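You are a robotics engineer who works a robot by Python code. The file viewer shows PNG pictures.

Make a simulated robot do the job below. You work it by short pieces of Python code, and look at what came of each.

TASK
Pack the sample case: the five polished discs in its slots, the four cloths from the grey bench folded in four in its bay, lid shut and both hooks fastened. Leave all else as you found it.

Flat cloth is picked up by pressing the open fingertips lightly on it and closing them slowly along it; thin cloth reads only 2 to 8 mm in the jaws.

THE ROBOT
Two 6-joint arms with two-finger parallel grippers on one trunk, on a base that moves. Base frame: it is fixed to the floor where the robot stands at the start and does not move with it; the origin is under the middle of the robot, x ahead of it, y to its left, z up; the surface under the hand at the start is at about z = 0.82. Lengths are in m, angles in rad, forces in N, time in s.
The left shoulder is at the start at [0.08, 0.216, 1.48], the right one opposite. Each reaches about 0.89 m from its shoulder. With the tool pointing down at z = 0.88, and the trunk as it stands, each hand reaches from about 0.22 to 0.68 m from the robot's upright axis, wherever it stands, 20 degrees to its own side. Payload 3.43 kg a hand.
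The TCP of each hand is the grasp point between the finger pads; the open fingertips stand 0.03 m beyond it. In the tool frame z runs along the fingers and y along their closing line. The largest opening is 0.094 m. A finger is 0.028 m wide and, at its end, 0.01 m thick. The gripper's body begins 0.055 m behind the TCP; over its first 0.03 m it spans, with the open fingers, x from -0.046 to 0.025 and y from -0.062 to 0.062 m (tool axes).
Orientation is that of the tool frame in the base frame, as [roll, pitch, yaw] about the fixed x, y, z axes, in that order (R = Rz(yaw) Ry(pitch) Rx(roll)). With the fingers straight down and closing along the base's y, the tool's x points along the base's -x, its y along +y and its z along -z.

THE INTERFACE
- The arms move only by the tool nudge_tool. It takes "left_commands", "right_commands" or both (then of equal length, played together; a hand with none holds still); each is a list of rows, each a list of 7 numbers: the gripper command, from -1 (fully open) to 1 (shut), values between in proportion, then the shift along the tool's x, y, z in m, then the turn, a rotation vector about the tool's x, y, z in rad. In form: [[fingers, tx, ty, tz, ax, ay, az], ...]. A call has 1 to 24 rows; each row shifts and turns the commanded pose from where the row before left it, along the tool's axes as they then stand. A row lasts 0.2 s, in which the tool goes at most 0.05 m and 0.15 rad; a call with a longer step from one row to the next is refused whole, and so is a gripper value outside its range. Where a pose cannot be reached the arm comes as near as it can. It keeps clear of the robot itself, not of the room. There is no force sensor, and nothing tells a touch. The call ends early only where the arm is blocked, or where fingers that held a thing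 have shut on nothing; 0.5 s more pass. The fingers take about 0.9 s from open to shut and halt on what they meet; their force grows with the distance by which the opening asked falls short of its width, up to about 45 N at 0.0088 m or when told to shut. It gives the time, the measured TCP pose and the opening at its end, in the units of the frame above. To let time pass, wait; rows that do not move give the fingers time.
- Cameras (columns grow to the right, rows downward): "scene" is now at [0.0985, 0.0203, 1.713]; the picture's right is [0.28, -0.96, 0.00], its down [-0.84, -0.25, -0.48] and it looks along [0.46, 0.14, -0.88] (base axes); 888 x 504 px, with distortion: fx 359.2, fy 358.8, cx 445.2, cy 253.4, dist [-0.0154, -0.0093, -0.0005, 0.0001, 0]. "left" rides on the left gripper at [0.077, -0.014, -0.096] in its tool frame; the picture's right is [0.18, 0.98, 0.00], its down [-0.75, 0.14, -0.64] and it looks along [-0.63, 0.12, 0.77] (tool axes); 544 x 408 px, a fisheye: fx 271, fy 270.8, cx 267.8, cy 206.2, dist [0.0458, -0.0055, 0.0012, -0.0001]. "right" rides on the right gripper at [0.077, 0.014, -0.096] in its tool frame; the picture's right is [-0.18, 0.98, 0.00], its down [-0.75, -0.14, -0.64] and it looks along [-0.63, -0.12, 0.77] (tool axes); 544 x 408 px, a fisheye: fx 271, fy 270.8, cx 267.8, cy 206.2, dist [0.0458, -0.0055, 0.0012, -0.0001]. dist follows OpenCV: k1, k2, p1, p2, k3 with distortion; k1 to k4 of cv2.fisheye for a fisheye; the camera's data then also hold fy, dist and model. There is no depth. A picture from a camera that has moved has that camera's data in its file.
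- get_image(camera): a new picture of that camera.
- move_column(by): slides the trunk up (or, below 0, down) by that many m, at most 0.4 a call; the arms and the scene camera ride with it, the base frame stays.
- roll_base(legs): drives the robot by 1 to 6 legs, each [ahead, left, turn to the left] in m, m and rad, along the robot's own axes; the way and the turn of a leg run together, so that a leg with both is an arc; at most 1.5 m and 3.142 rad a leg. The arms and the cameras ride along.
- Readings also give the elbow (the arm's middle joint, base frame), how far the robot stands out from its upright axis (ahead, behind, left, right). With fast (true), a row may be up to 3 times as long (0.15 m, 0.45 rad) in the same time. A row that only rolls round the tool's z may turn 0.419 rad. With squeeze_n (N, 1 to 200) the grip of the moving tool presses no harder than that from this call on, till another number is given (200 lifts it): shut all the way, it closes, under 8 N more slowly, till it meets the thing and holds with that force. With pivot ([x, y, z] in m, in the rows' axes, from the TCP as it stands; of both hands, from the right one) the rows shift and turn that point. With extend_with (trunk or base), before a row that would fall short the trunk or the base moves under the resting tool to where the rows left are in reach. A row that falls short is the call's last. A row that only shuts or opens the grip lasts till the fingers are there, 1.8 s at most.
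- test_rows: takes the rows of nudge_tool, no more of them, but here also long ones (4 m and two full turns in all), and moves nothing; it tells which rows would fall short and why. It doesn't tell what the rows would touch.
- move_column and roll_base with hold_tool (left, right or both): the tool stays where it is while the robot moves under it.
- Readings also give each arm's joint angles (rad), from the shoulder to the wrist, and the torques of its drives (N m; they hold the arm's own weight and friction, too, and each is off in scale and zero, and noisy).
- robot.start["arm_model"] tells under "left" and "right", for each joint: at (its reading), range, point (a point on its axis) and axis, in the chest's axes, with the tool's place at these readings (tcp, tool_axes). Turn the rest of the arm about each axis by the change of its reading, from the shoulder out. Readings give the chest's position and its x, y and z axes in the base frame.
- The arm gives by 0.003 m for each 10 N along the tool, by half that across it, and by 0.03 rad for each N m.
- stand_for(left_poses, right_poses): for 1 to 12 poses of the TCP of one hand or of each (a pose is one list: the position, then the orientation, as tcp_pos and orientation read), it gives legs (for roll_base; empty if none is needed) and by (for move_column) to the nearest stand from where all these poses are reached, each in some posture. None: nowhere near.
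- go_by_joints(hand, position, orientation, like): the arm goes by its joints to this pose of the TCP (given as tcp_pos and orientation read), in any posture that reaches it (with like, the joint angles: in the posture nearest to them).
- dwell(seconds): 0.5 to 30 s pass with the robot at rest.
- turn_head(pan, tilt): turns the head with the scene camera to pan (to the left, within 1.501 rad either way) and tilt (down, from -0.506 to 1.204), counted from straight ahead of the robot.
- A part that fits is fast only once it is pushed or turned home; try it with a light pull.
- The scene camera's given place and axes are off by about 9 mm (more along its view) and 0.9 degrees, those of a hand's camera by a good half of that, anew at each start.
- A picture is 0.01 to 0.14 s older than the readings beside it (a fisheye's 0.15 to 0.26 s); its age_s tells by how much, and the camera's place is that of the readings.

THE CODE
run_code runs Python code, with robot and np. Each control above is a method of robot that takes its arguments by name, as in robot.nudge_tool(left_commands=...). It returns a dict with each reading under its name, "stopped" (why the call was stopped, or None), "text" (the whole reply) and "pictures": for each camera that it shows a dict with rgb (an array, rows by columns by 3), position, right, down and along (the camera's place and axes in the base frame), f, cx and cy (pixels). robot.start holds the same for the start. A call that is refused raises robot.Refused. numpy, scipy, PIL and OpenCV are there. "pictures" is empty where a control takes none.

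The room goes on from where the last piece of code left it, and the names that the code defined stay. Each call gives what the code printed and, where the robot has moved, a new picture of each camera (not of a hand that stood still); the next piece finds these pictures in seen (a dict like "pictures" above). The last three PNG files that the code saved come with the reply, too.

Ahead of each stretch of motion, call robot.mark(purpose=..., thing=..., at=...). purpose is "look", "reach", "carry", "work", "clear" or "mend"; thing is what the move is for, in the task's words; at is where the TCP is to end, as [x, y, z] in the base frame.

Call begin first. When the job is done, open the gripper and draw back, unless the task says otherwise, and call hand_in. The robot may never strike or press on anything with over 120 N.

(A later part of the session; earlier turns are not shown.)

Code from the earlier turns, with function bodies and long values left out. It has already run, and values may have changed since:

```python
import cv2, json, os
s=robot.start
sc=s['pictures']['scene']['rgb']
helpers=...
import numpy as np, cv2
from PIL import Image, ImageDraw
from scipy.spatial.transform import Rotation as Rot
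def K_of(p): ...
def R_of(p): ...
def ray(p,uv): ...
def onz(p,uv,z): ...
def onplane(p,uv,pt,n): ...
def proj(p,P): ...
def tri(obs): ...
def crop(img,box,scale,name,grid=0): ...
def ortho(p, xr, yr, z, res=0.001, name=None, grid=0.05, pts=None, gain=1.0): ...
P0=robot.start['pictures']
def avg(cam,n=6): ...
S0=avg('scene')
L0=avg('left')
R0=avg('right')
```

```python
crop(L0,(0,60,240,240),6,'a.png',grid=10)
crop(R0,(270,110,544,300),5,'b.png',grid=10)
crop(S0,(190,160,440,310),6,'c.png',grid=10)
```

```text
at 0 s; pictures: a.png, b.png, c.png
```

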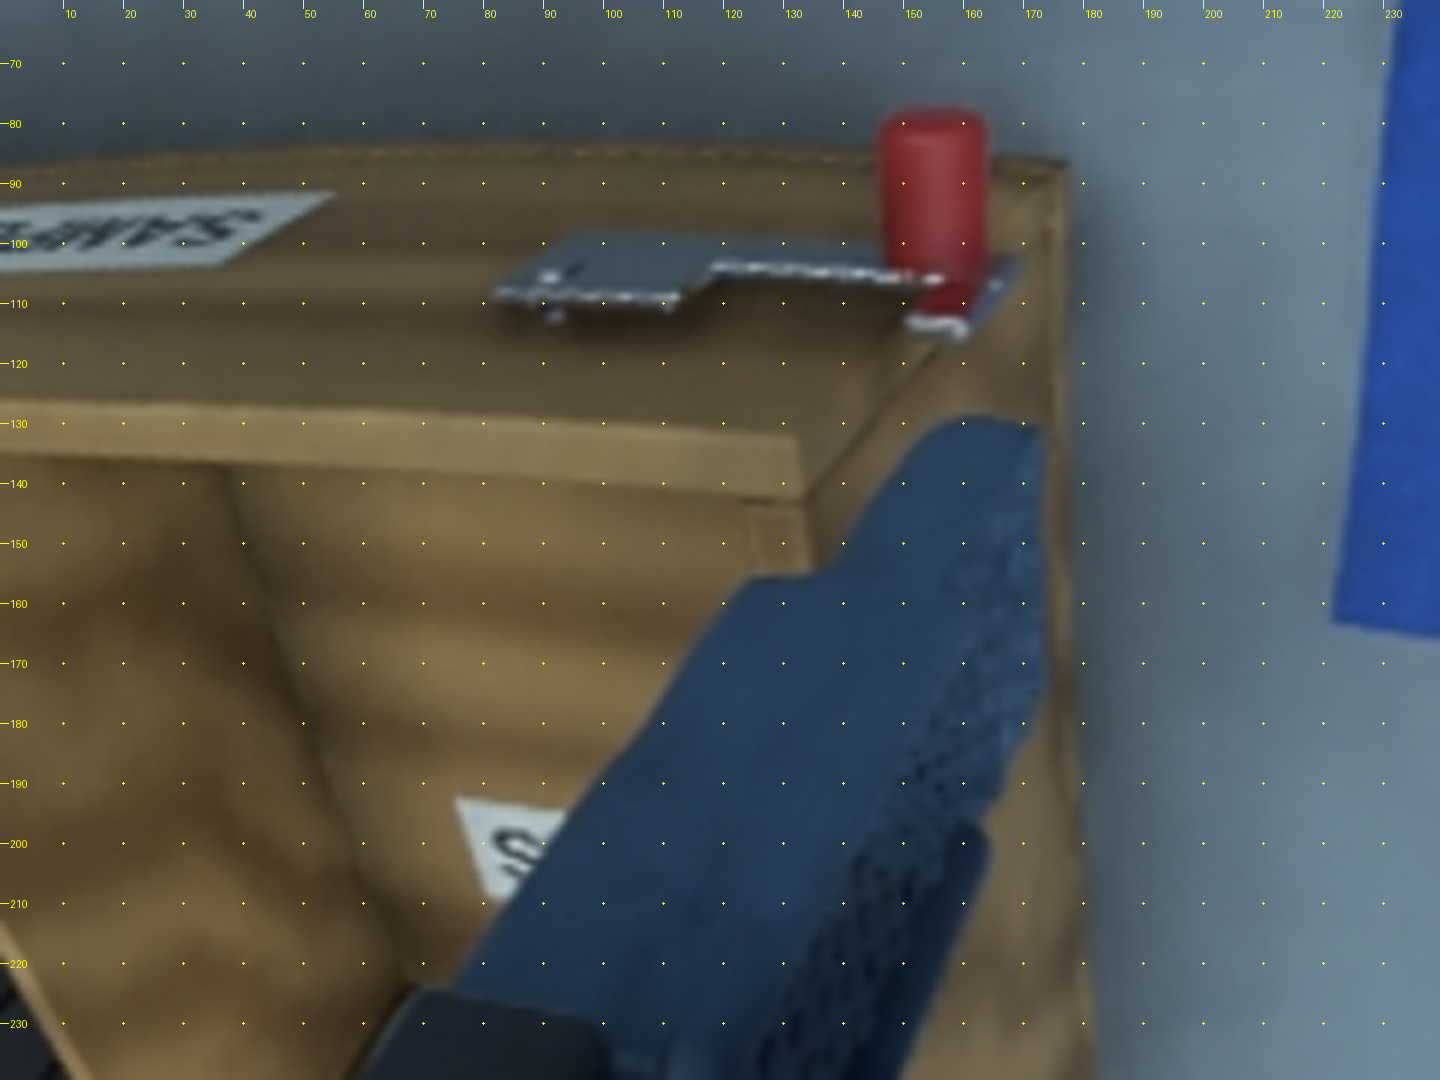

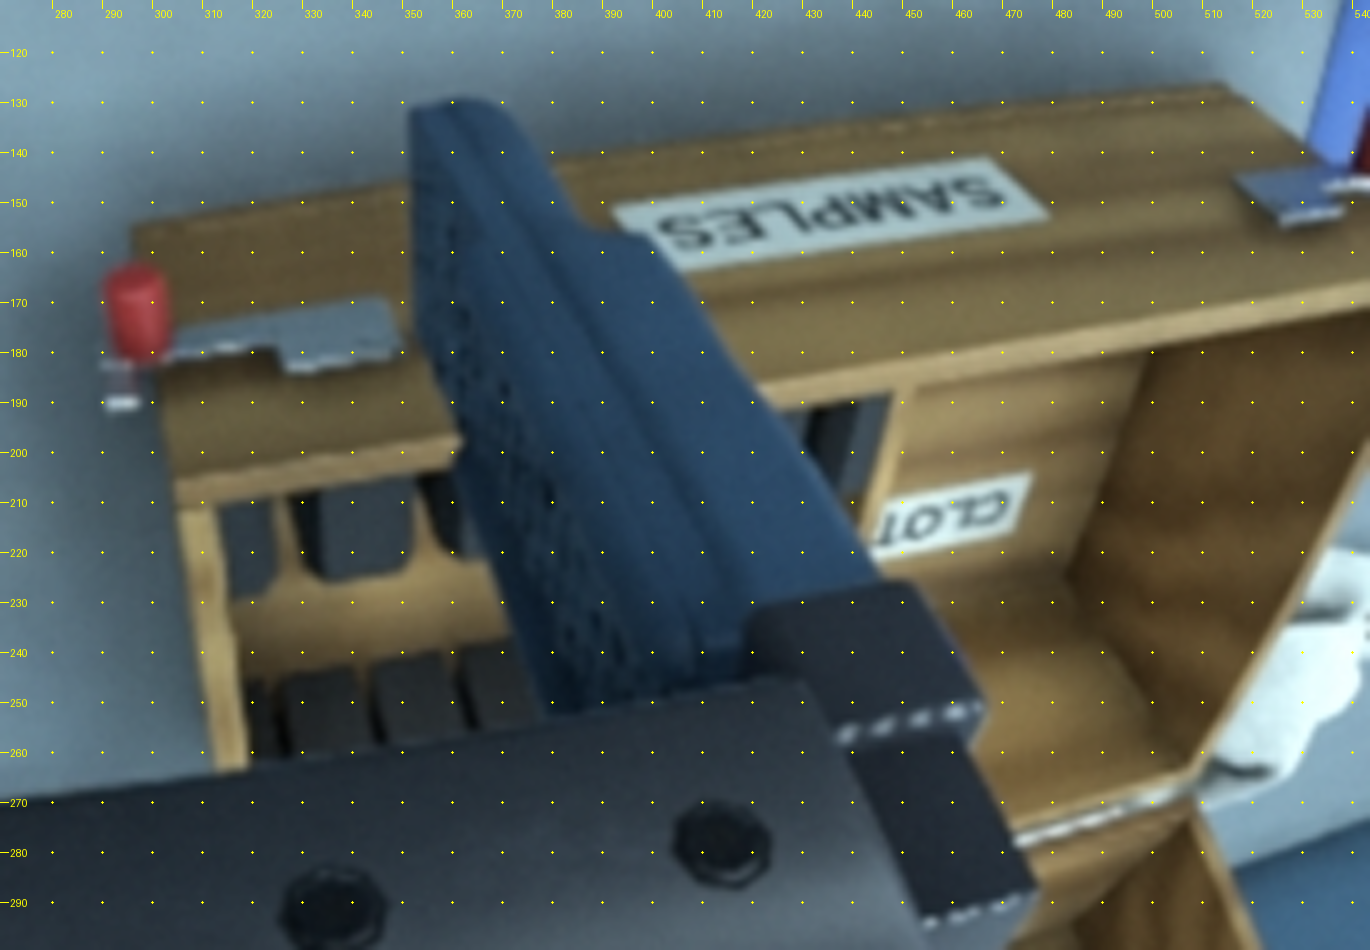

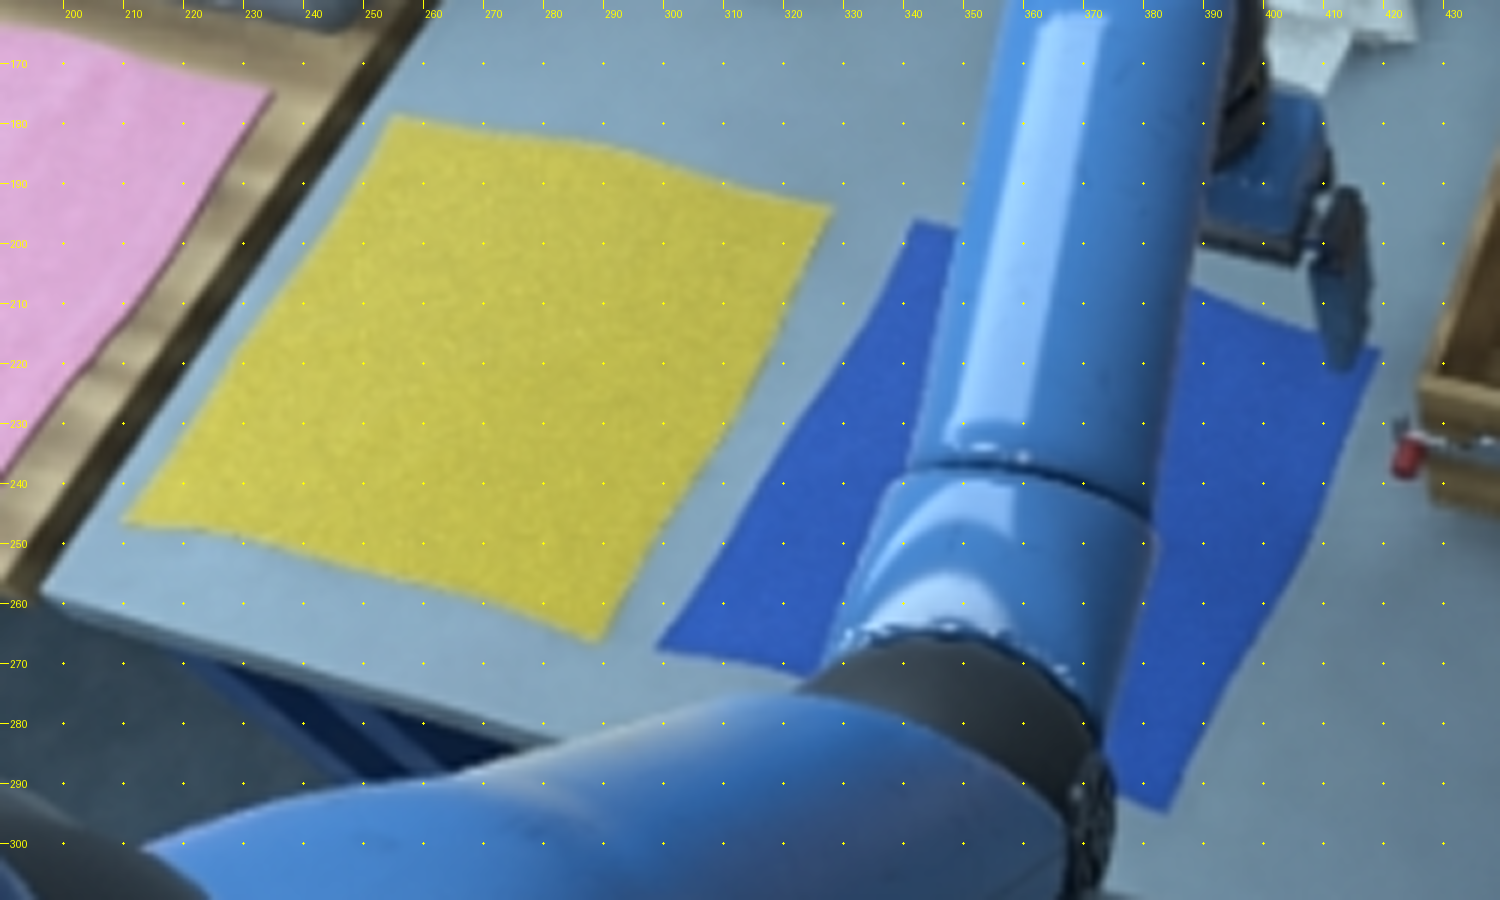

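```python
h2=r'''
from scipy.optimize import least_squares
CAL={c:np.zeros(6) for c in('scene','left','right')}
def cor(p,cam=None,c=None):
    cam=cam or p['cam']
    if c is None: c=CAL[cam]
    q=dict(p); R=R_of(p); U,_,Vt=np.linalg.svd(R); R=U@Vt
    q['position']=np.array(p['position'],float)+R@c[3:]
    R2=R@Rot.from_rotvec(c[:3]).as_matrix()
    q['right'],q['down'],q['along']=R2[:,0],R2[:,1],R2[:,2]
    return q
def avg(cam,n=5):
    ps=[robot.get_image(camera=cam)['pictures'][cam] for i in range(n)]
    p=dict(ps[-1]); p['rgb']=np.mean([q['rgb'].astype(float) for q in ps],0).round().astype(np.uint8); p['cam']=cam
    return p
def BA(OBS,FIX={},ZP={},verbose=True,free=('scene','left','right')):
    names=[n for n in OBS if n not in FIX and (len(OBS[n])>=2 or n in ZP)]
    X0=[]
    for n in names:
        if len(OBS[n])>=2: X0.append(tri([(cor(p),uv) for p,uv in OBS[n]])[0])
        else: X0.append(onz(cor(OBS[n][0][0]),OBS[n][0][1],0.82)[0])
    cams=['scene','left','right']
    sig={'scene':[.009]*3+[.004,.004,.007],'left':[.005]*3+[.0025,.0025,.004],'right':[.005]*3+[.0025,.0025,.004]}
    pics={}
    for n in list(names)+[n for n in FIX if n in OBS]:
        for p,uv in OBS[n]: pics.setdefault(id(p),(p,[]))[1].append((n,uv))
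    idx={n:i for i,n in enumerate(names)}
    def res(x,det=False):
        C={c:x[6*i:6*i+6] for i,c in enumerate(cams)}; zt=x[18]; X=x[19:].reshape(-1,3)
        r=[C[c]/np.array(sig[c]) for c in cams]; r.append([(zt-0.82)/0.01]); D=[]
        for p,l in pics.values():
            q=cor(p,c=C[p['cam']]); P=np.array([FIX[n] if n in FIX else X[idx[n]] for n,_ in l])
            e=proj(q,P)-np.array([uv for _,uv in l]); r.append(e.ravel()/0.6)
            if det: D+= [(n,p['cam'],p.get('tag',''),np.round(ee,1)) for (n,_),ee in zip(l,e)]
        for n in ZP:
            if n in idx: r.append([(X[idx[n]][2]-zt-ZP[n])/0.0007])
        return D if det else np.concatenate(r)
    x0=np.r_[np.concatenate([CAL[c] for c in cams]),0.82,np.ravel(X0)]
    s=least_squares(res,x0,loss='soft_l1',f_scale=2,x_scale=0.01)
    x=s.x
    cov=np.linalg.inv(s.jac.T@s.jac); sd=np.sqrt(np.diag(cov))
    for i,c in enumerate(cams):
        CAL[c]=x[6*i:6*i+6].copy()
        if verbose: print(c,np.round(x[6*i:6*i+6],4),'sd',np.round(sd[6*i:6*i+6],4))
    PT={n:x[19+3*i:22+3*i] for i,n in enumerate(names)}
    if verbose:
        print('table',round(x[18],4),round(sd[18],4),'rms',np.sqrt(np.mean([e@e for *_,e in res(x,True)])))
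        for i,n in enumerate(names): print(n,np.round(PT[n],4),'sd',np.round(sd[19+3*i:22+3*i]*1000,1))
        for d in res(x,True):
            if np.abs(d[3]).max()>1.3: print('  big',d)
    return PT,x[18]
'''
open('helpers.py','a').write(h2); exec(h2)
S0['cam']='scene';L0['cam']='left';R0['cam']='right'
for p,t in((S0,'S0'),(L0,'L0'),(R0,'R0')):p['tag']=t
OBS={
'blue_FR':[(L0,(221.5,163.2)),(S0,(419.7,217.7))],
'blue_FL':[(L0,(424.5,204)),(S0,(342,195.8))],
'yel_FR':[(L0,(449.5,206.5)),(S0,(328.7,193.7))],
'case_bFL':[(L0,(177.5,86.3)),(R0,(514,126)),(S0,(428,243.3))],
'case_tFL':[(L0,(131.8,132.3)),(S0,(426,223.5))],
'sam_bl':[(L0,(55.7,91.5)),(R0,(467.3,140.7)),(S0,(467.7,247.7))],
'sam_tl':[(L0,(35.5,103.5)),(R0,(479.7,152.7)),(S0,(468.3,242))],
'sam_br':[(R0,(392,150.5)),(S0,(507.3,256.7))],
'clo_bl':[(R0,(476,204)),(S0,(455.3,206))],
'clo_tl':[(R0,(472,215.7)),(S0,(457,198.7))],
'clo_br':[(L0,(75.3,192.3)),(S0,(487.7,213))],
'clo_tr':[(L0,(81,209)),(S0,(489.3,205))],
'case_tBL':[(R0,(510,267)),(S0,(446.3,165))],
'case_bFR':[(R0,(296,154.5))],
'tipL0':[(S0,(413,221))],'tipR0':[(S0,(544,276))],
}
FIX={'tipL0':np.array([0.5723,0.3075-0.051,0.9713-0.03]),'tipR0':np.array([0.4808,-0.1362+0.051,1.0283-0.03])}
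ZP={'blue_FR':0.001,'blue_FL':0.001,'yel_FR':0.001,'case_bFL':0,'case_bFR':0}
PT,ZT=BA(OBS,FIX,ZP)
```

```text
scene [-0.0011 -0.0082  0.0023 -0.0006 -0.0042 -0.0015] sd [0.0044 0.0039 0.004  0.0035 0.0038 0.004 ]
left [-0.0057 -0.0011 -0.001   0.0001  0.0071  0.0018] sd [0.0053 0.0042 0.0038 0.0019 0.0022 0.0032]
right [-0.0062  0.0013  0.001   0.0014  0.0096  0.003 ] sd [0.0059 0.0045 0.0043 0.0022 0.0026 0.0033]
table 0.8262 0.0038 rms 0.34731109973624513
blue_FR [0.6553 0.2737 0.8272] sd [3.1 1.9 3.9]
blue_FL [0.6636 0.5318 0.8272] sd [3.6 3.8 3.9]
yel_FR [0.6596 0.5756 0.8272] sd [3.6 4.2 3.9]
case_bFL [0.5785 0.224  0.8261] sd [2.5 1.7 3.8]
case_tFL [0.5783 0.2242 0.9276] sd [2.8 1.8 4. ]
sam_bl [0.5797 0.1084 0.856 ] sd [2.5 1.5 3.6]
sam_tl [0.58   0.108  0.8856] sd [2.5 1.5 3.4]
sam_br [ 0.5814 -0.0018  0.8571] sd [3.9 1.9 6.1]
clo_bl [0.7189 0.1831 0.8355] sd [4.4 2.8 5.1]
clo_tl [0.7481 0.1858 0.834 ] sd [4.8 2.8 5.2]
clo_br [0.7224 0.0836 0.8339] sd [3.7 2.1 4.5]
clo_tr [0.7501 0.0854 0.8352] sd [4.  2.1 4.6]
case_tBL [0.7841 0.2282 0.934 ] sd [4.8 3.  4.3]
case_bFR [ 0.5869 -0.117   0.8262] sd [3.  2.4 3.9]
at 0 s; pictures: none, as the robot has not moved
```

```python
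np.set_printoptions(precision=4,suppress=True,linewidth=160)
S=cor(S0)
a=onz(S,(578,203),ZT)[0]; print('rack FL bottom',a)
print('rack FL top',onplane(S,(586.3,185),a,[1,0,0]), 'FR top',onplane(S,(644.5,197),a+[0.003,0,0],[1,0,0]))
zt=onplane(S,(586.3,185),a,[1,0,0])[0][2]
print('rack back top',onz(S,(593,136.5),zt), onz(S,(594,144),zt))
print('slots',onz(S,[(593.5,184.5),(604.8,186.8),(615.7,189.3),(626.5,191.5),(637.8,193.5)],zt))
rim5=[(638.5,193),(644,185),(648,176),(652.7,164),(655.7,153),(657.2,143),(656,134),(652,131.3),(648,133.5)]
rim1=[(594,184),(599,175),(603.5,163),(607.5,149),(610,138),(610.7,130),(608.5,122.7),(604,127),(597,143),(591.5,158),(588.5,172)]
def circ(P):
    A=np.c_[2*P[:,0],2*P[:,2],np.ones(len(P))]; b=P[:,0]**2+P[:,2]**2
    s=np.linalg.lstsq(A,b,rcond=None)[0]; r=np.sqrt(s[2]+s[0]**2+s[1]**2)
    return s[0],s[1],r,np.std(np.hypot(P[:,0]-s[0],P[:,2]-s[1])-r)
for y in (-0.185,-0.19,-0.195,-0.2): print(y,np.round(circ(onplane(S,rim1,[0,y,0],[0,1,0])),4))
for y in (-0.305,-0.31,-0.315,-0.32): print(y,np.round(circ(onplane(S,rim5,[0,y,0],[0,1,0])),4))
print('case top',onz(S,[(426,223.5),(446.3,165),(566.5,188.5),(495.3,236.5),(508.5,179)],0.927))
print('lid', onplane(S,[(450,93),(460,73),(447,162.5)],[0,0.228,0],[0,1,0]))
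print('lid', onplane(S,[(593,118),(594.5,94.5),(567.5,184)],[0,-0.112,0],[0,1,0]))
print('handle',onplane(S,[(526,79),(523.5,92)],[0,0.058,0],[0,1,0]))
print('bench back',onz(S,[(312,89),(448,113),(590,139)],ZT),'front',onz(S,[(196,258),(380,310),(575,365)],ZT))
print('bench right',onz(cor(R0),[(70,33),(143,190),(195,275)],ZT))
```

```text
rack FL bottom [ 0.8423 -0.1709  0.8262]
rack FL top [[ 0.8423 -0.1679  0.9105]] FR top [[ 0.8453 -0.3286  0.9109]]
rack back top [[ 1.0415 -0.1679  0.9105]] [[ 1.0101 -0.1739  0.9105]]
slots [[ 0.85   -0.1874  0.9105]
 [ 0.8507 -0.2191  0.9105]
 [ 0.8504 -0.2494  0.9105]
 [ 0.8511 -0.2792  0.9105]
 [ 0.8529 -0.3102  0.9105]]
-0.185 [0.9368 0.931  0.0982 0.004 ]
-0.19 [0.957  0.912  0.1006 0.0041]
-0.195 [0.9772 0.8931 0.1029 0.0042]
-0.2 [0.9974 0.8741 0.1053 0.0043]
-0.305 [0.9376 0.9282 0.0993 0.0009]
-0.31 [0.9504 0.9161 0.1008 0.0009]
-0.315 [0.9632 0.9041 0.1024 0.0009]
-0.32 [0.976  0.892  0.1039 0.0009]
case top [[ 0.5798  0.2244  0.927 ]
 [ 0.7877  0.2308  0.927 ]
 [ 0.7992 -0.1127  0.927 ]
 [ 0.5921  0.0416  0.927 ]
 [ 0.7871  0.0481  0.927 ]]
lid [[0.8133 0.228  1.1489]
 [0.903  0.228  1.1412]
 [0.7854 0.228  0.9406]]
lid [[ 0.8545 -0.112   1.1235]
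 [ 0.9685 -0.112   1.1039]
 [ 0.8088 -0.112   0.9348]]
handle [[0.7986 0.058  1.2301]
 [0.807  0.058  1.1924]]
bench back [[ 1.0981  0.8559  0.8262]
 [ 1.1123  0.3218  0.8262]
 [ 1.1251 -0.179   0.8262]] front [[ 0.3458  0.8429  0.8262]
 [ 0.352   0.2818  0.8262]
 [ 0.3554 -0.2214  0.8262]]
bench right [[ 0.3631 -0.3448  0.8262]
 [ 0.5999 -0.3435  0.8262]
 [ 0.8127 -0.3413  0.8262]]
at 0 s; pictures: none, as the robot has not moved
```

```python
g=np.clip((S0['rgb']/255.)**0.6*255,0,255).astype(np.uint8)
crop(g,(480,320,640,440),7,'a.png',grid=10)
crop(g,(150,230,400,400),5,'b.png',grid=10)
print('yellow line',onz(S,[(380,378),(500,407)],0))
print('leg foot',onz(S,[(541,395)],0))
for z in (0,0.2,0.3,0.4,0.8): print(z,onz(S,[(400,390),(500,408),(320,388)],z))
for tilt in (0.5,0.7,0.8):
    R=Rot.from_euler('y',-tilt)*Rot.from_euler('xyz',[np.pi,0,np.pi])
    e=list(R.as_euler('xyz'))
    ps=[[0.94-0.085*np.sin(tilt),y,0.92+0.085*np.cos(tilt)+dz]+e for y in(-0.187,-0.31) for dz in(0,0.1)]
    r=robot.stand_for(right_poses=ps); print(tilt,R.as_matrix()[:,2],r['text'])
```

```text
yellow line [[ 0.2785  0.4023  0.    ]
 [ 0.315  -0.1521  0.    ]]
leg foot [[ 0.416  -0.3174  0.    ]]
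0 [[ 0.2558  0.2963  0.    ]
 [ 0.311  -0.153   0.    ]
 [ 0.1584  0.6483  0.    ]]
0.2 [[ 0.2378  0.2643  0.2   ]
 [ 0.2865 -0.1327  0.2   ]
 [ 0.1518  0.5753  0.2   ]]
0.3 [[ 0.2288  0.2483  0.3   ]
 [ 0.2743 -0.1225  0.3   ]
 [ 0.1484  0.5388  0.3   ]]
0.4 [[ 0.2198  0.2323  0.4   ]
 [ 0.2621 -0.1123  0.4   ]
 [ 0.1451  0.5023  0.4   ]]
0.8 [[ 0.1837  0.1683  0.8   ]
 [ 0.2132 -0.0716  0.8   ]
 [ 0.1318  0.3562  0.8   ]]
0.5 [ 0.4794  0.     -0.8776] legs: [[0.225, 0.075, 0.0]]
by: -0.2
0.7 [ 0.6442  0.     -0.7648] legs: [[0.15, 0.0, 0.0]]
by: -0.2
0.8 [ 0.7174  0.     -0.6967] legs: [[0.15, 0.0, 0.0]]
by: -0.2
at 0 s; pictures: scene, a.png, b.png
```

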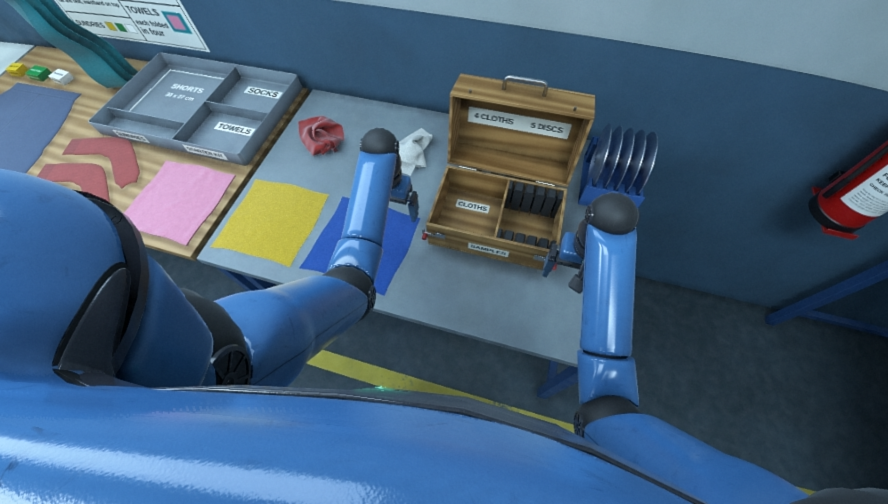

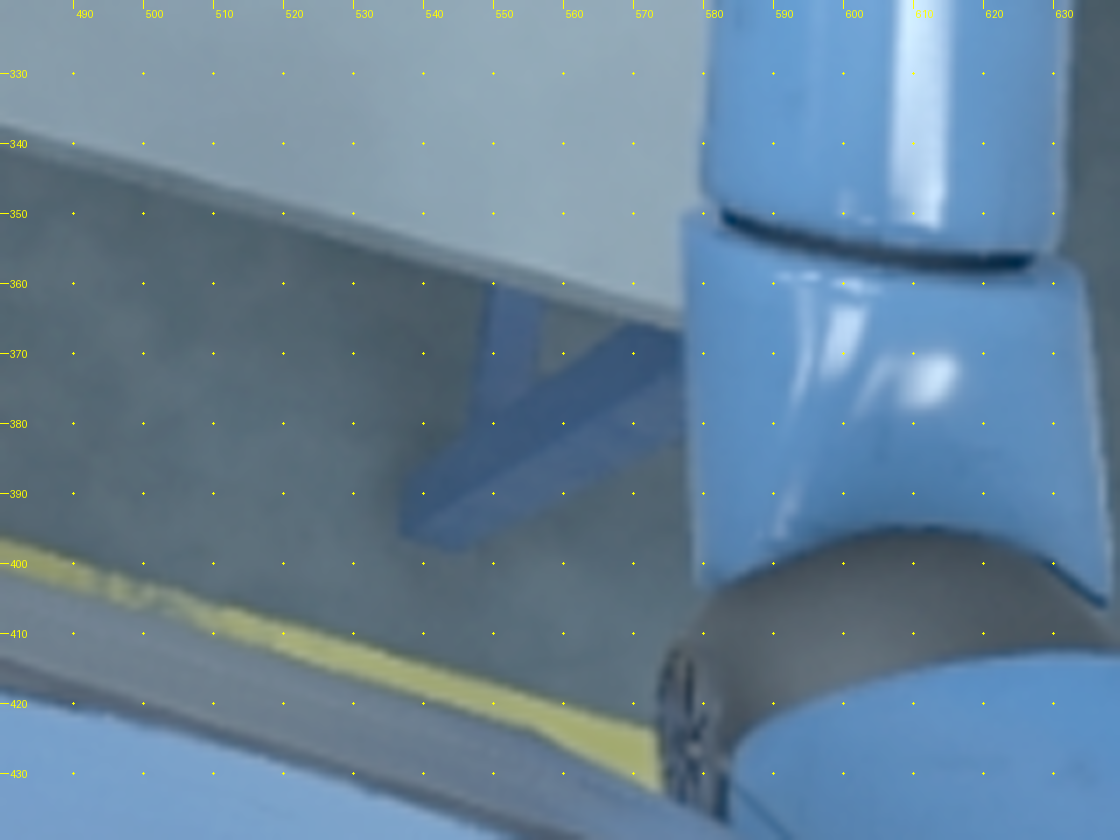

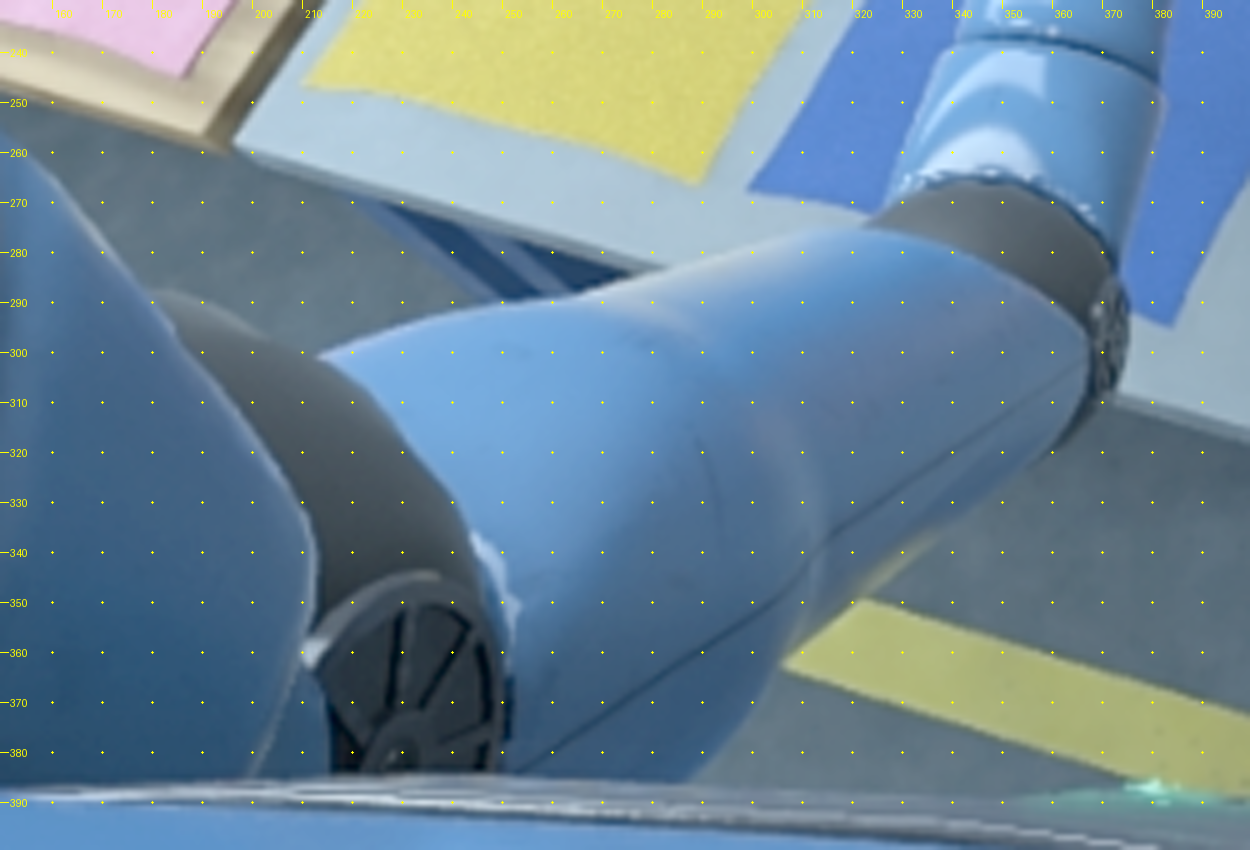

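```python
h3=r'''
from scipy.interpolate import PchipInterpolator, CubicSpline
from scipy.spatial.transform import Slerp
DOWN=Rot.from_euler('xyz',[np.pi,0,np.pi])
def ori(yaw=0,tilt=0,side=0):
    """tool down; tilt>0: fingers lean ahead (+x); side>0: fingers lean to +y; then all turned by yaw about z (degrees)"""
    return Rot.from_euler('z',yaw,degrees=True)*Rot.from_euler('y',-tilt,degrees=True)*Rot.from_euler('x',side,degrees=True)*DOWN
def gw(w): return float(np.clip(1-2*w/0.094,-1,1))
AM=robot.start['arm_model']
def fk(h,q,chest):
    m=AM[h]; R=np.eye(3); t=np.zeros(3); pts=[]
    for i in range(7):
        ax=np.array(m['axis'][i]); pt=np.array(m['point'][i]); pts.append(R@pt+t)
        if np.linalg.norm(ax)<.5: continue
        Ri=Rot.from_rotvec(ax/np.linalg.norm(ax)*(q[i]-m['at'][i])).as_matrix()
        t=R@(pt-Ri@pt)+t; R=R@Ri
    c=np.array(chest[:3]); Rz=Rot.from_euler('z',chest[3] if len(chest)>3 else 0).as_matrix()
    return c+Rz@(R@np.array(m['tcp'])+t), Rz@R@np.array(m['tool_axes']).T, c+np.array(pts)@Rz.T
def ik(h,p,R,chest,q0=None):
    m=AM[h]; rg=np.array(m['range']); fr=[0,1,3,4,5,6]
    q0=np.array(m['at'] if q0 is None else q0,float); Rm=R.as_matrix()
    def f(x):
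        q=np.zeros(7);q[fr]=x;a,b,_=fk(h,q,chest)
        return np.r_[a-p,0.2*Rot.from_matrix(b.T@Rm).as_rotvec()]
    s=least_squares(f,np.clip(q0[fr],rg[fr,0]+1e-3,rg[fr,1]-1e-3),bounds=(rg[fr,0],rg[fr,1]))
    q=np.zeros(7);q[fr]=s.x
    return q,np.linalg.norm(s.fun),fk(h,q,chest)[2]
ST={}
def take(r):
    for k,v in r.items():
        if k not in('pictures','text'): ST[k]=v
    return r
def meas(h): return np.array(ST[h+'_tcp_pos'],float),Rot.from_euler('xyz',ST[h+'_orientation'])
def chest(): return list(ST['chest position'])+[ST['robot x, y, heading'][2]]
CMD={};GR={'left':-1.0,'right':-1.0}
def sync(*hs):
    for h in hs or('left','right'): CMD[h]=meas(h)
def show():
    for h in('left','right'):
        p,R=meas(h); cp,cR=CMD[h]
        print(h,'tcp',np.round(p,4),'err mm',np.round((p-cp)*1000,1),'rot',np.round((R*cR.inv()).as_rotvec(),3),'w',ST[h+'_width'],'q',ST[h+'_joint angles'],'tq',ST[h+'_joint torques'])
    print('clock',ST['clock'],'base',ST['robot x, y, heading'],'chest',ST['chest position'],'stopped',ST['stopped'])
def dense(start,wps,blend,n=400):
    """corner-rounded polyline in (pos, rot, grip); wps: (p,R,g[,v]); returns samples and cumulated time"""
    P=[np.array(start[0],float)];R=[start[1]];G=[start[2]];V=[]
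    for w in wps:
        P.append(np.array(w[0],float) if w[0] is not None else P[-1]); R.append(w[1] if w[1] is not None else R[-1])
        G.append(w[2] if len(w)>2 and w[2] is not None else G[-1]); V.append(w[3] if len(w)>3 else None)
    return np.array(P),Rot.concatenate(R),np.array(G),V
def path(specs,v=0.18,w=0.6,gs=1.6,blend=0.25,ease=0.3):
    """specs: {hand:[(p,R,g[,v])...]} same number of waypoints per hand. blend: smoothing time in s"""
    D={h:dense((CMD[h][0],CMD[h][1],GR[h]),wp,blend) for h,wp in specs.items()}
    n=len(next(iter(specs.values()))); T=np.full(n,0.02)
    for h,(P,R,G,V) in D.items():
        for i in range(n):
            vi=V[i] or v
            T[i]=max(T[i],np.linalg.norm(P[i+1]-P[i])/vi,(R[i].inv()*R[i+1]).magnitude()/w,abs(G[i+1]-G[i])/gs)
    tk=np.r_[0,np.cumsum(T)]; tot=tk[-1]+blend
    N=max(1,int(np.ceil(tot/0.2-1e-6))); ts=np.arange(1,N+1)/N*tot
    out={}
    for h,(P,R,G,V) in D.items():
        sl=Slerp(tk,R); o=[]
        for t in ts:
            u=np.clip(t-blend*np.linspace(0,1,15),0,tk[-1])
            p=np.array([np.interp(u,tk,P[:,k]).mean() for k in range(3)])
            o.append((p,sl(u).mean(),float(np.interp(u,tk,G).mean())))
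        o[-1]=(P[-1],R[n],float(G[-1])); out[h]=o
    return out
def torows(h,seq,start=None):
    p,R=start or CMD[h]; rows=[]
    for q,Q,g in seq:
        rows.append([float(np.clip(g,-1,1))]+[float(a) for a in R.inv().apply(q-p)]+[float(a) for a in (R.inv()*Q).as_rotvec()]); p,R=q,Q
    return rows
def check(seqs,ch=None,quiet=False):
    ok=True
    for h,seq in seqs.items():
        q=np.array(ST[h+'_joint angles']); rg=np.array(AM[h]['range']); mm=9;ez=9;me=0;mj=0
        for p,R,g in seq:
            q2,e,pts=ik(h,p,R,ch or chest(),q); mj=max(mj,np.abs(q2-q).max()); q=q2; me=max(me,e)
            mg=np.minimum(q-rg[:,0],rg[:,1]-q); mg[2]=9
            if mg.min()<mm: mm=mg.min();mi=mg.argmin();mp=p
            ez=min(ez,pts[3][2])
        if me>0.001: ok=False
        if not quiet or me>0.001: print(h,'rows',len(seq),'ik err %.4f'%me,'margin %.2f'%mm,'joint',mi,'at',np.round(mp,3),'elbow z min %.3f'%ez,'max step %.2f'%mj,'q end',np.round(q,2))
    return ok
def play(seqs,**kw):
    n=len(next(iter(seqs.values()))); k=int(np.ceil(n/24)); cuts=[round(i*n/k) for i in range(k+1)]
    for a,b in zip(cuts,cuts[1:]):
        args={h+'_commands':torows(h,s[a:b]) for h,s in seqs.items()}
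        r=take(robot.nudge_tool(**args,**kw))
        for h,s in seqs.items(): CMD[h]=(s[b-1][0],s[b-1][1]); GR[h]=s[b-1][2]
        if r['stopped']:
            print('STOPPED:',r['stopped']); print(r['text']); raise RuntimeError('stopped')
    return r
def go(left=None,right=None,kw={},**k):
    sp={h:w for h,w in(('left',left),('right',right)) if w}
    s=path(sp,**k)
    if not check(s,quiet=True): raise RuntimeError('ik')
    return play(s,**kw)
def grip(left=None,right=None,n=1,**kw):
    s={}
    for h,g in(('left',left),('right',right)):
        if g is not None: s[h]=[(CMD[h][0],CMD[h][1],GR[h]+(g-GR[h])*(i+1)/n) for i in range(n)]
    return play(s,**kw)
PIC={}
def shot(cam,tag,n=5):
    p=avg(cam,n); p['tag']=tag; p['st']=dict(ST); PIC[tag]=p; return p
'''
open('helpers.py','a').write(h3); exec(h3)
take(robot.start); sync()
for ch in ([0.13,0.04,1.48],[0.13,0.04,1.38],[0.13,0.04,1.30],[0.15,0.04,1.33]):
  for tilt in (30,40):
    t=np.radians(tilt)
    out=[]
    for y in(-0.187,-0.31):
        for dz in (0,0.11):
            q,e,pts=ik('right',np.array([0.94-0.085*np.sin(t),y,0.92+0.085*np.cos(t)+dz]),ori(1.5,tilt),ch)
            out.append((round(e,3),round(q[3],2),round(pts[3][2],2)))
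    q,e,pts=ik('right',np.array([0.69-0.085*np.sin(t),0.02,0.92+0.085*np.cos(t)]),ori(1.5,tilt),ch)
    print(ch,tilt,[tuple(map(float,o)) for o in out],round(e,3),np.round(q,2))
```

```text
[0.13, 0.04, 1.48] 30 [(0.0, 0.73, 1.24), (0.0, 1.1, 1.23), (0.0, 0.53, 1.27), (0.0, 0.99, 1.25)] 0.0 [-0.52  0.09  0.    1.74 -0.25 -1.37  0.49]
[0.13, 0.04, 1.48] 40 [(0.0, 0.94, 1.2), (0.0, 1.28, 1.2), (0.0, 0.8, 1.22), (0.0, 1.19, 1.21)] 0.0 [-0.58 -0.01  0.    1.78 -0.38 -1.17  0.59]
[0.13, 0.04, 1.38] 30 [(0.0, 1.08, 1.13), (0.0, 1.26, 1.16), (0.0, 0.97, 1.15), (0.0, 1.16, 1.17)] 0.0 [-0.52  0.18  0.    1.97 -0.24 -1.67  0.41]
[0.13, 0.04, 1.38] 40 [(0.0, 1.26, 1.1), (0.0, 1.45, 1.12), (0.0, 1.16, 1.11), (0.0, 1.36, 1.13)] 0.0 [-0.58  0.05  0.    2.03 -0.35 -1.46  0.48]
[0.13, 0.04, 1.3] 30 [(0.0, 1.22, 1.07), (0.0, 1.31, 1.11), (0.0, 1.13, 1.08), (0.0, 1.21, 1.13)] 0.0 [-0.52  0.3   0.    2.09 -0.25 -1.91  0.35]
[0.13, 0.04, 1.3] 40 [(0.0, 1.41, 1.03), (0.0, 1.51, 1.07), (0.0, 1.32, 1.04), (0.0, 1.43, 1.08)] 0.0 [-0.58  0.17  0.    2.17 -0.35 -1.71  0.39]
[0.15, 0.04, 1.33] 30 [(0.0, 1.3, 1.08), (0.0, 1.4, 1.11), (0.0, 1.2, 1.09), (0.0, 1.32, 1.13)] 0.0 [-0.55  0.21  0.    2.11 -0.26 -1.84  0.39]
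[0.15, 0.04, 1.33] 40 [(0.0, 1.46, 1.04), (0.0, 1.59, 1.07), (0.0, 1.37, 1.05), (0.0, 1.51, 1.08)] 0.0 [-0.61  0.08  0.    2.17 -0.36 -1.63  0.45]
at 0 s; pictures: none, as the robot has not moved
```

```python
robot.mark(purpose='reach',thing='polished discs',at=[0.61,-0.096,1.028])
r=take(robot.roll_base(legs=[[0.13,0.04,0.0]])); print(r['text'])
sync()
r=take(robot.turn_head(pan=-0.1,tilt=0.85)); 
S1=shot('scene','S1');R1=shot('right','R1');L1=shot('left','L1')
show()
```

```text
clock: 2.0
left_tcp_pos: [0.7009, 0.3468, 0.9726]
left_orientation: [3.14, 0.002, 3.142]
left_width: 0.094
left_joint angles: [0.185, 0.419, 0.0, 1.307, 0.0, -1.724, -0.185]
left_joint torques: [0.13, 16.8, 0.16, 7.74, -0.03, 0.18, -0.06]
left_elbow: [0.388, 0.289, 1.164]
right_tcp_pos: [0.6094, -0.0971, 1.0292]
right_orientation: [-3.142, 0.002, 3.14]
right_width: 0.094
right_joint angles: [-0.195, 0.192, 0.0, 1.82, 0.0, -2.011, 0.197]
right_joint torques: [-0.41, 12.05, 0.86, 5.46, 0.04, -0.14, 0.08]
right_elbow: [0.313, -0.155, 1.132]
trunk travel left (down, up): [-0.812, 0.028]
robot x, y, heading: [0.132, 0.0425, -0.005]
stands out: [0.62, 0.38, 0.37, 0.35]
chest position: [0.128, 0.0389, 1.4803]
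chest axes: [[1.0, 0.0, 0.0016], [0.0, 1.0, 0.0006], [-0.0016, -0.0006, 1.0]]
head pan, tilt: [0.29, 1.073]
left tcp [0.7027 0.3474 0.9714] err mm [ 1.8  0.6 -1.2] rot [-0.001  0.002 -0.   ] w 0.094 q [0.185, 0.419, 0.0, 1.307, 0.0, -1.724, -0.185] tq [0.21, 17.0, 0.17, 7.44, -0.01, 0.08, -0.07]
right tcp [ 0.6112 -0.0964  1.0285] err mm [ 1.8  0.7 -0.7] rot [0.    0.002 0.   ] w 0.094 q [-0.195, 0.192, 0.0, 1.82, 0.0, -2.011, 0.197] tq [-0.43, 12.13, 0.71, 5.84, -0.01, -0.2, 0.17]
clock 3.3 base [0.1323, 0.0426, -0.005] chest [0.1306, 0.0397, 1.4803] stopped None
at 3 s; pictures: scene, right, left
```

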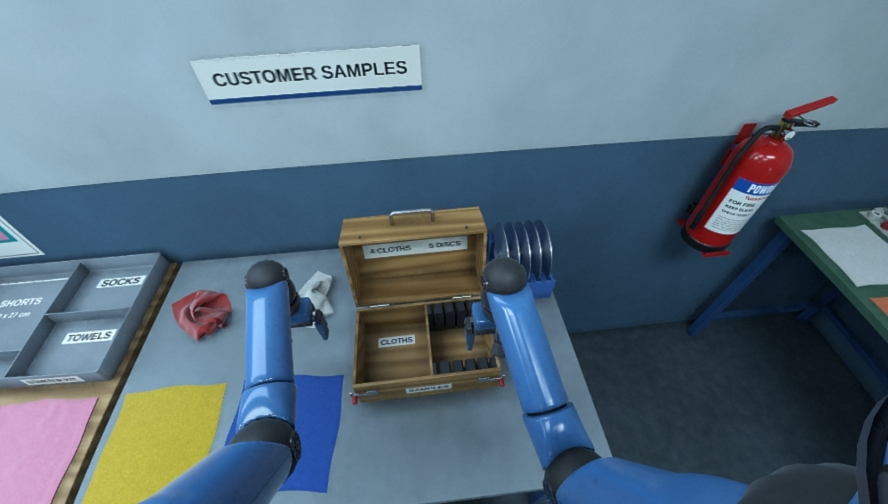

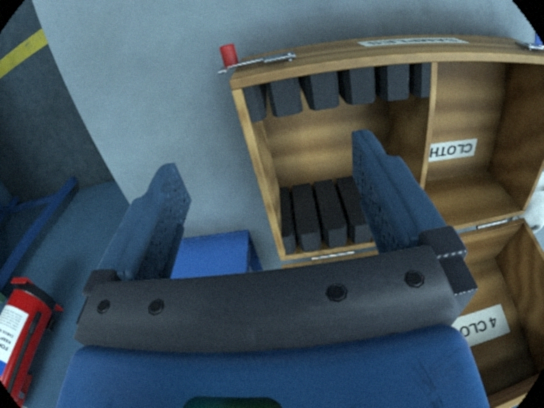

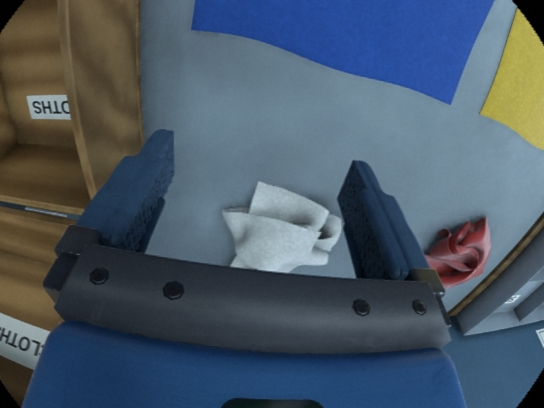

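```python
sync()
print(ST['chest axes'],ST['stands out'])
def gam(p,g=0.7):
    return np.clip((p['rgb']/255.)**g*255,0,255).astype(np.uint8)
crop(gam(R1),(200,20,544,290),4,'a.png',grid=10)
crop(gam(S1),(330,190,570,420),5,'b.png',grid=10)
crop(gam(L1),(0,0,544,300),2.8,'c.png',grid=20)
```

```text
[[1.0, 0.0, -0.0001], [0.0, 1.0, 0.0001], [0.0001, -0.0001, 1.0]] [0.62, 0.38, 0.37, 0.35]
at 3 s; pictures: a.png, b.png, c.png
```

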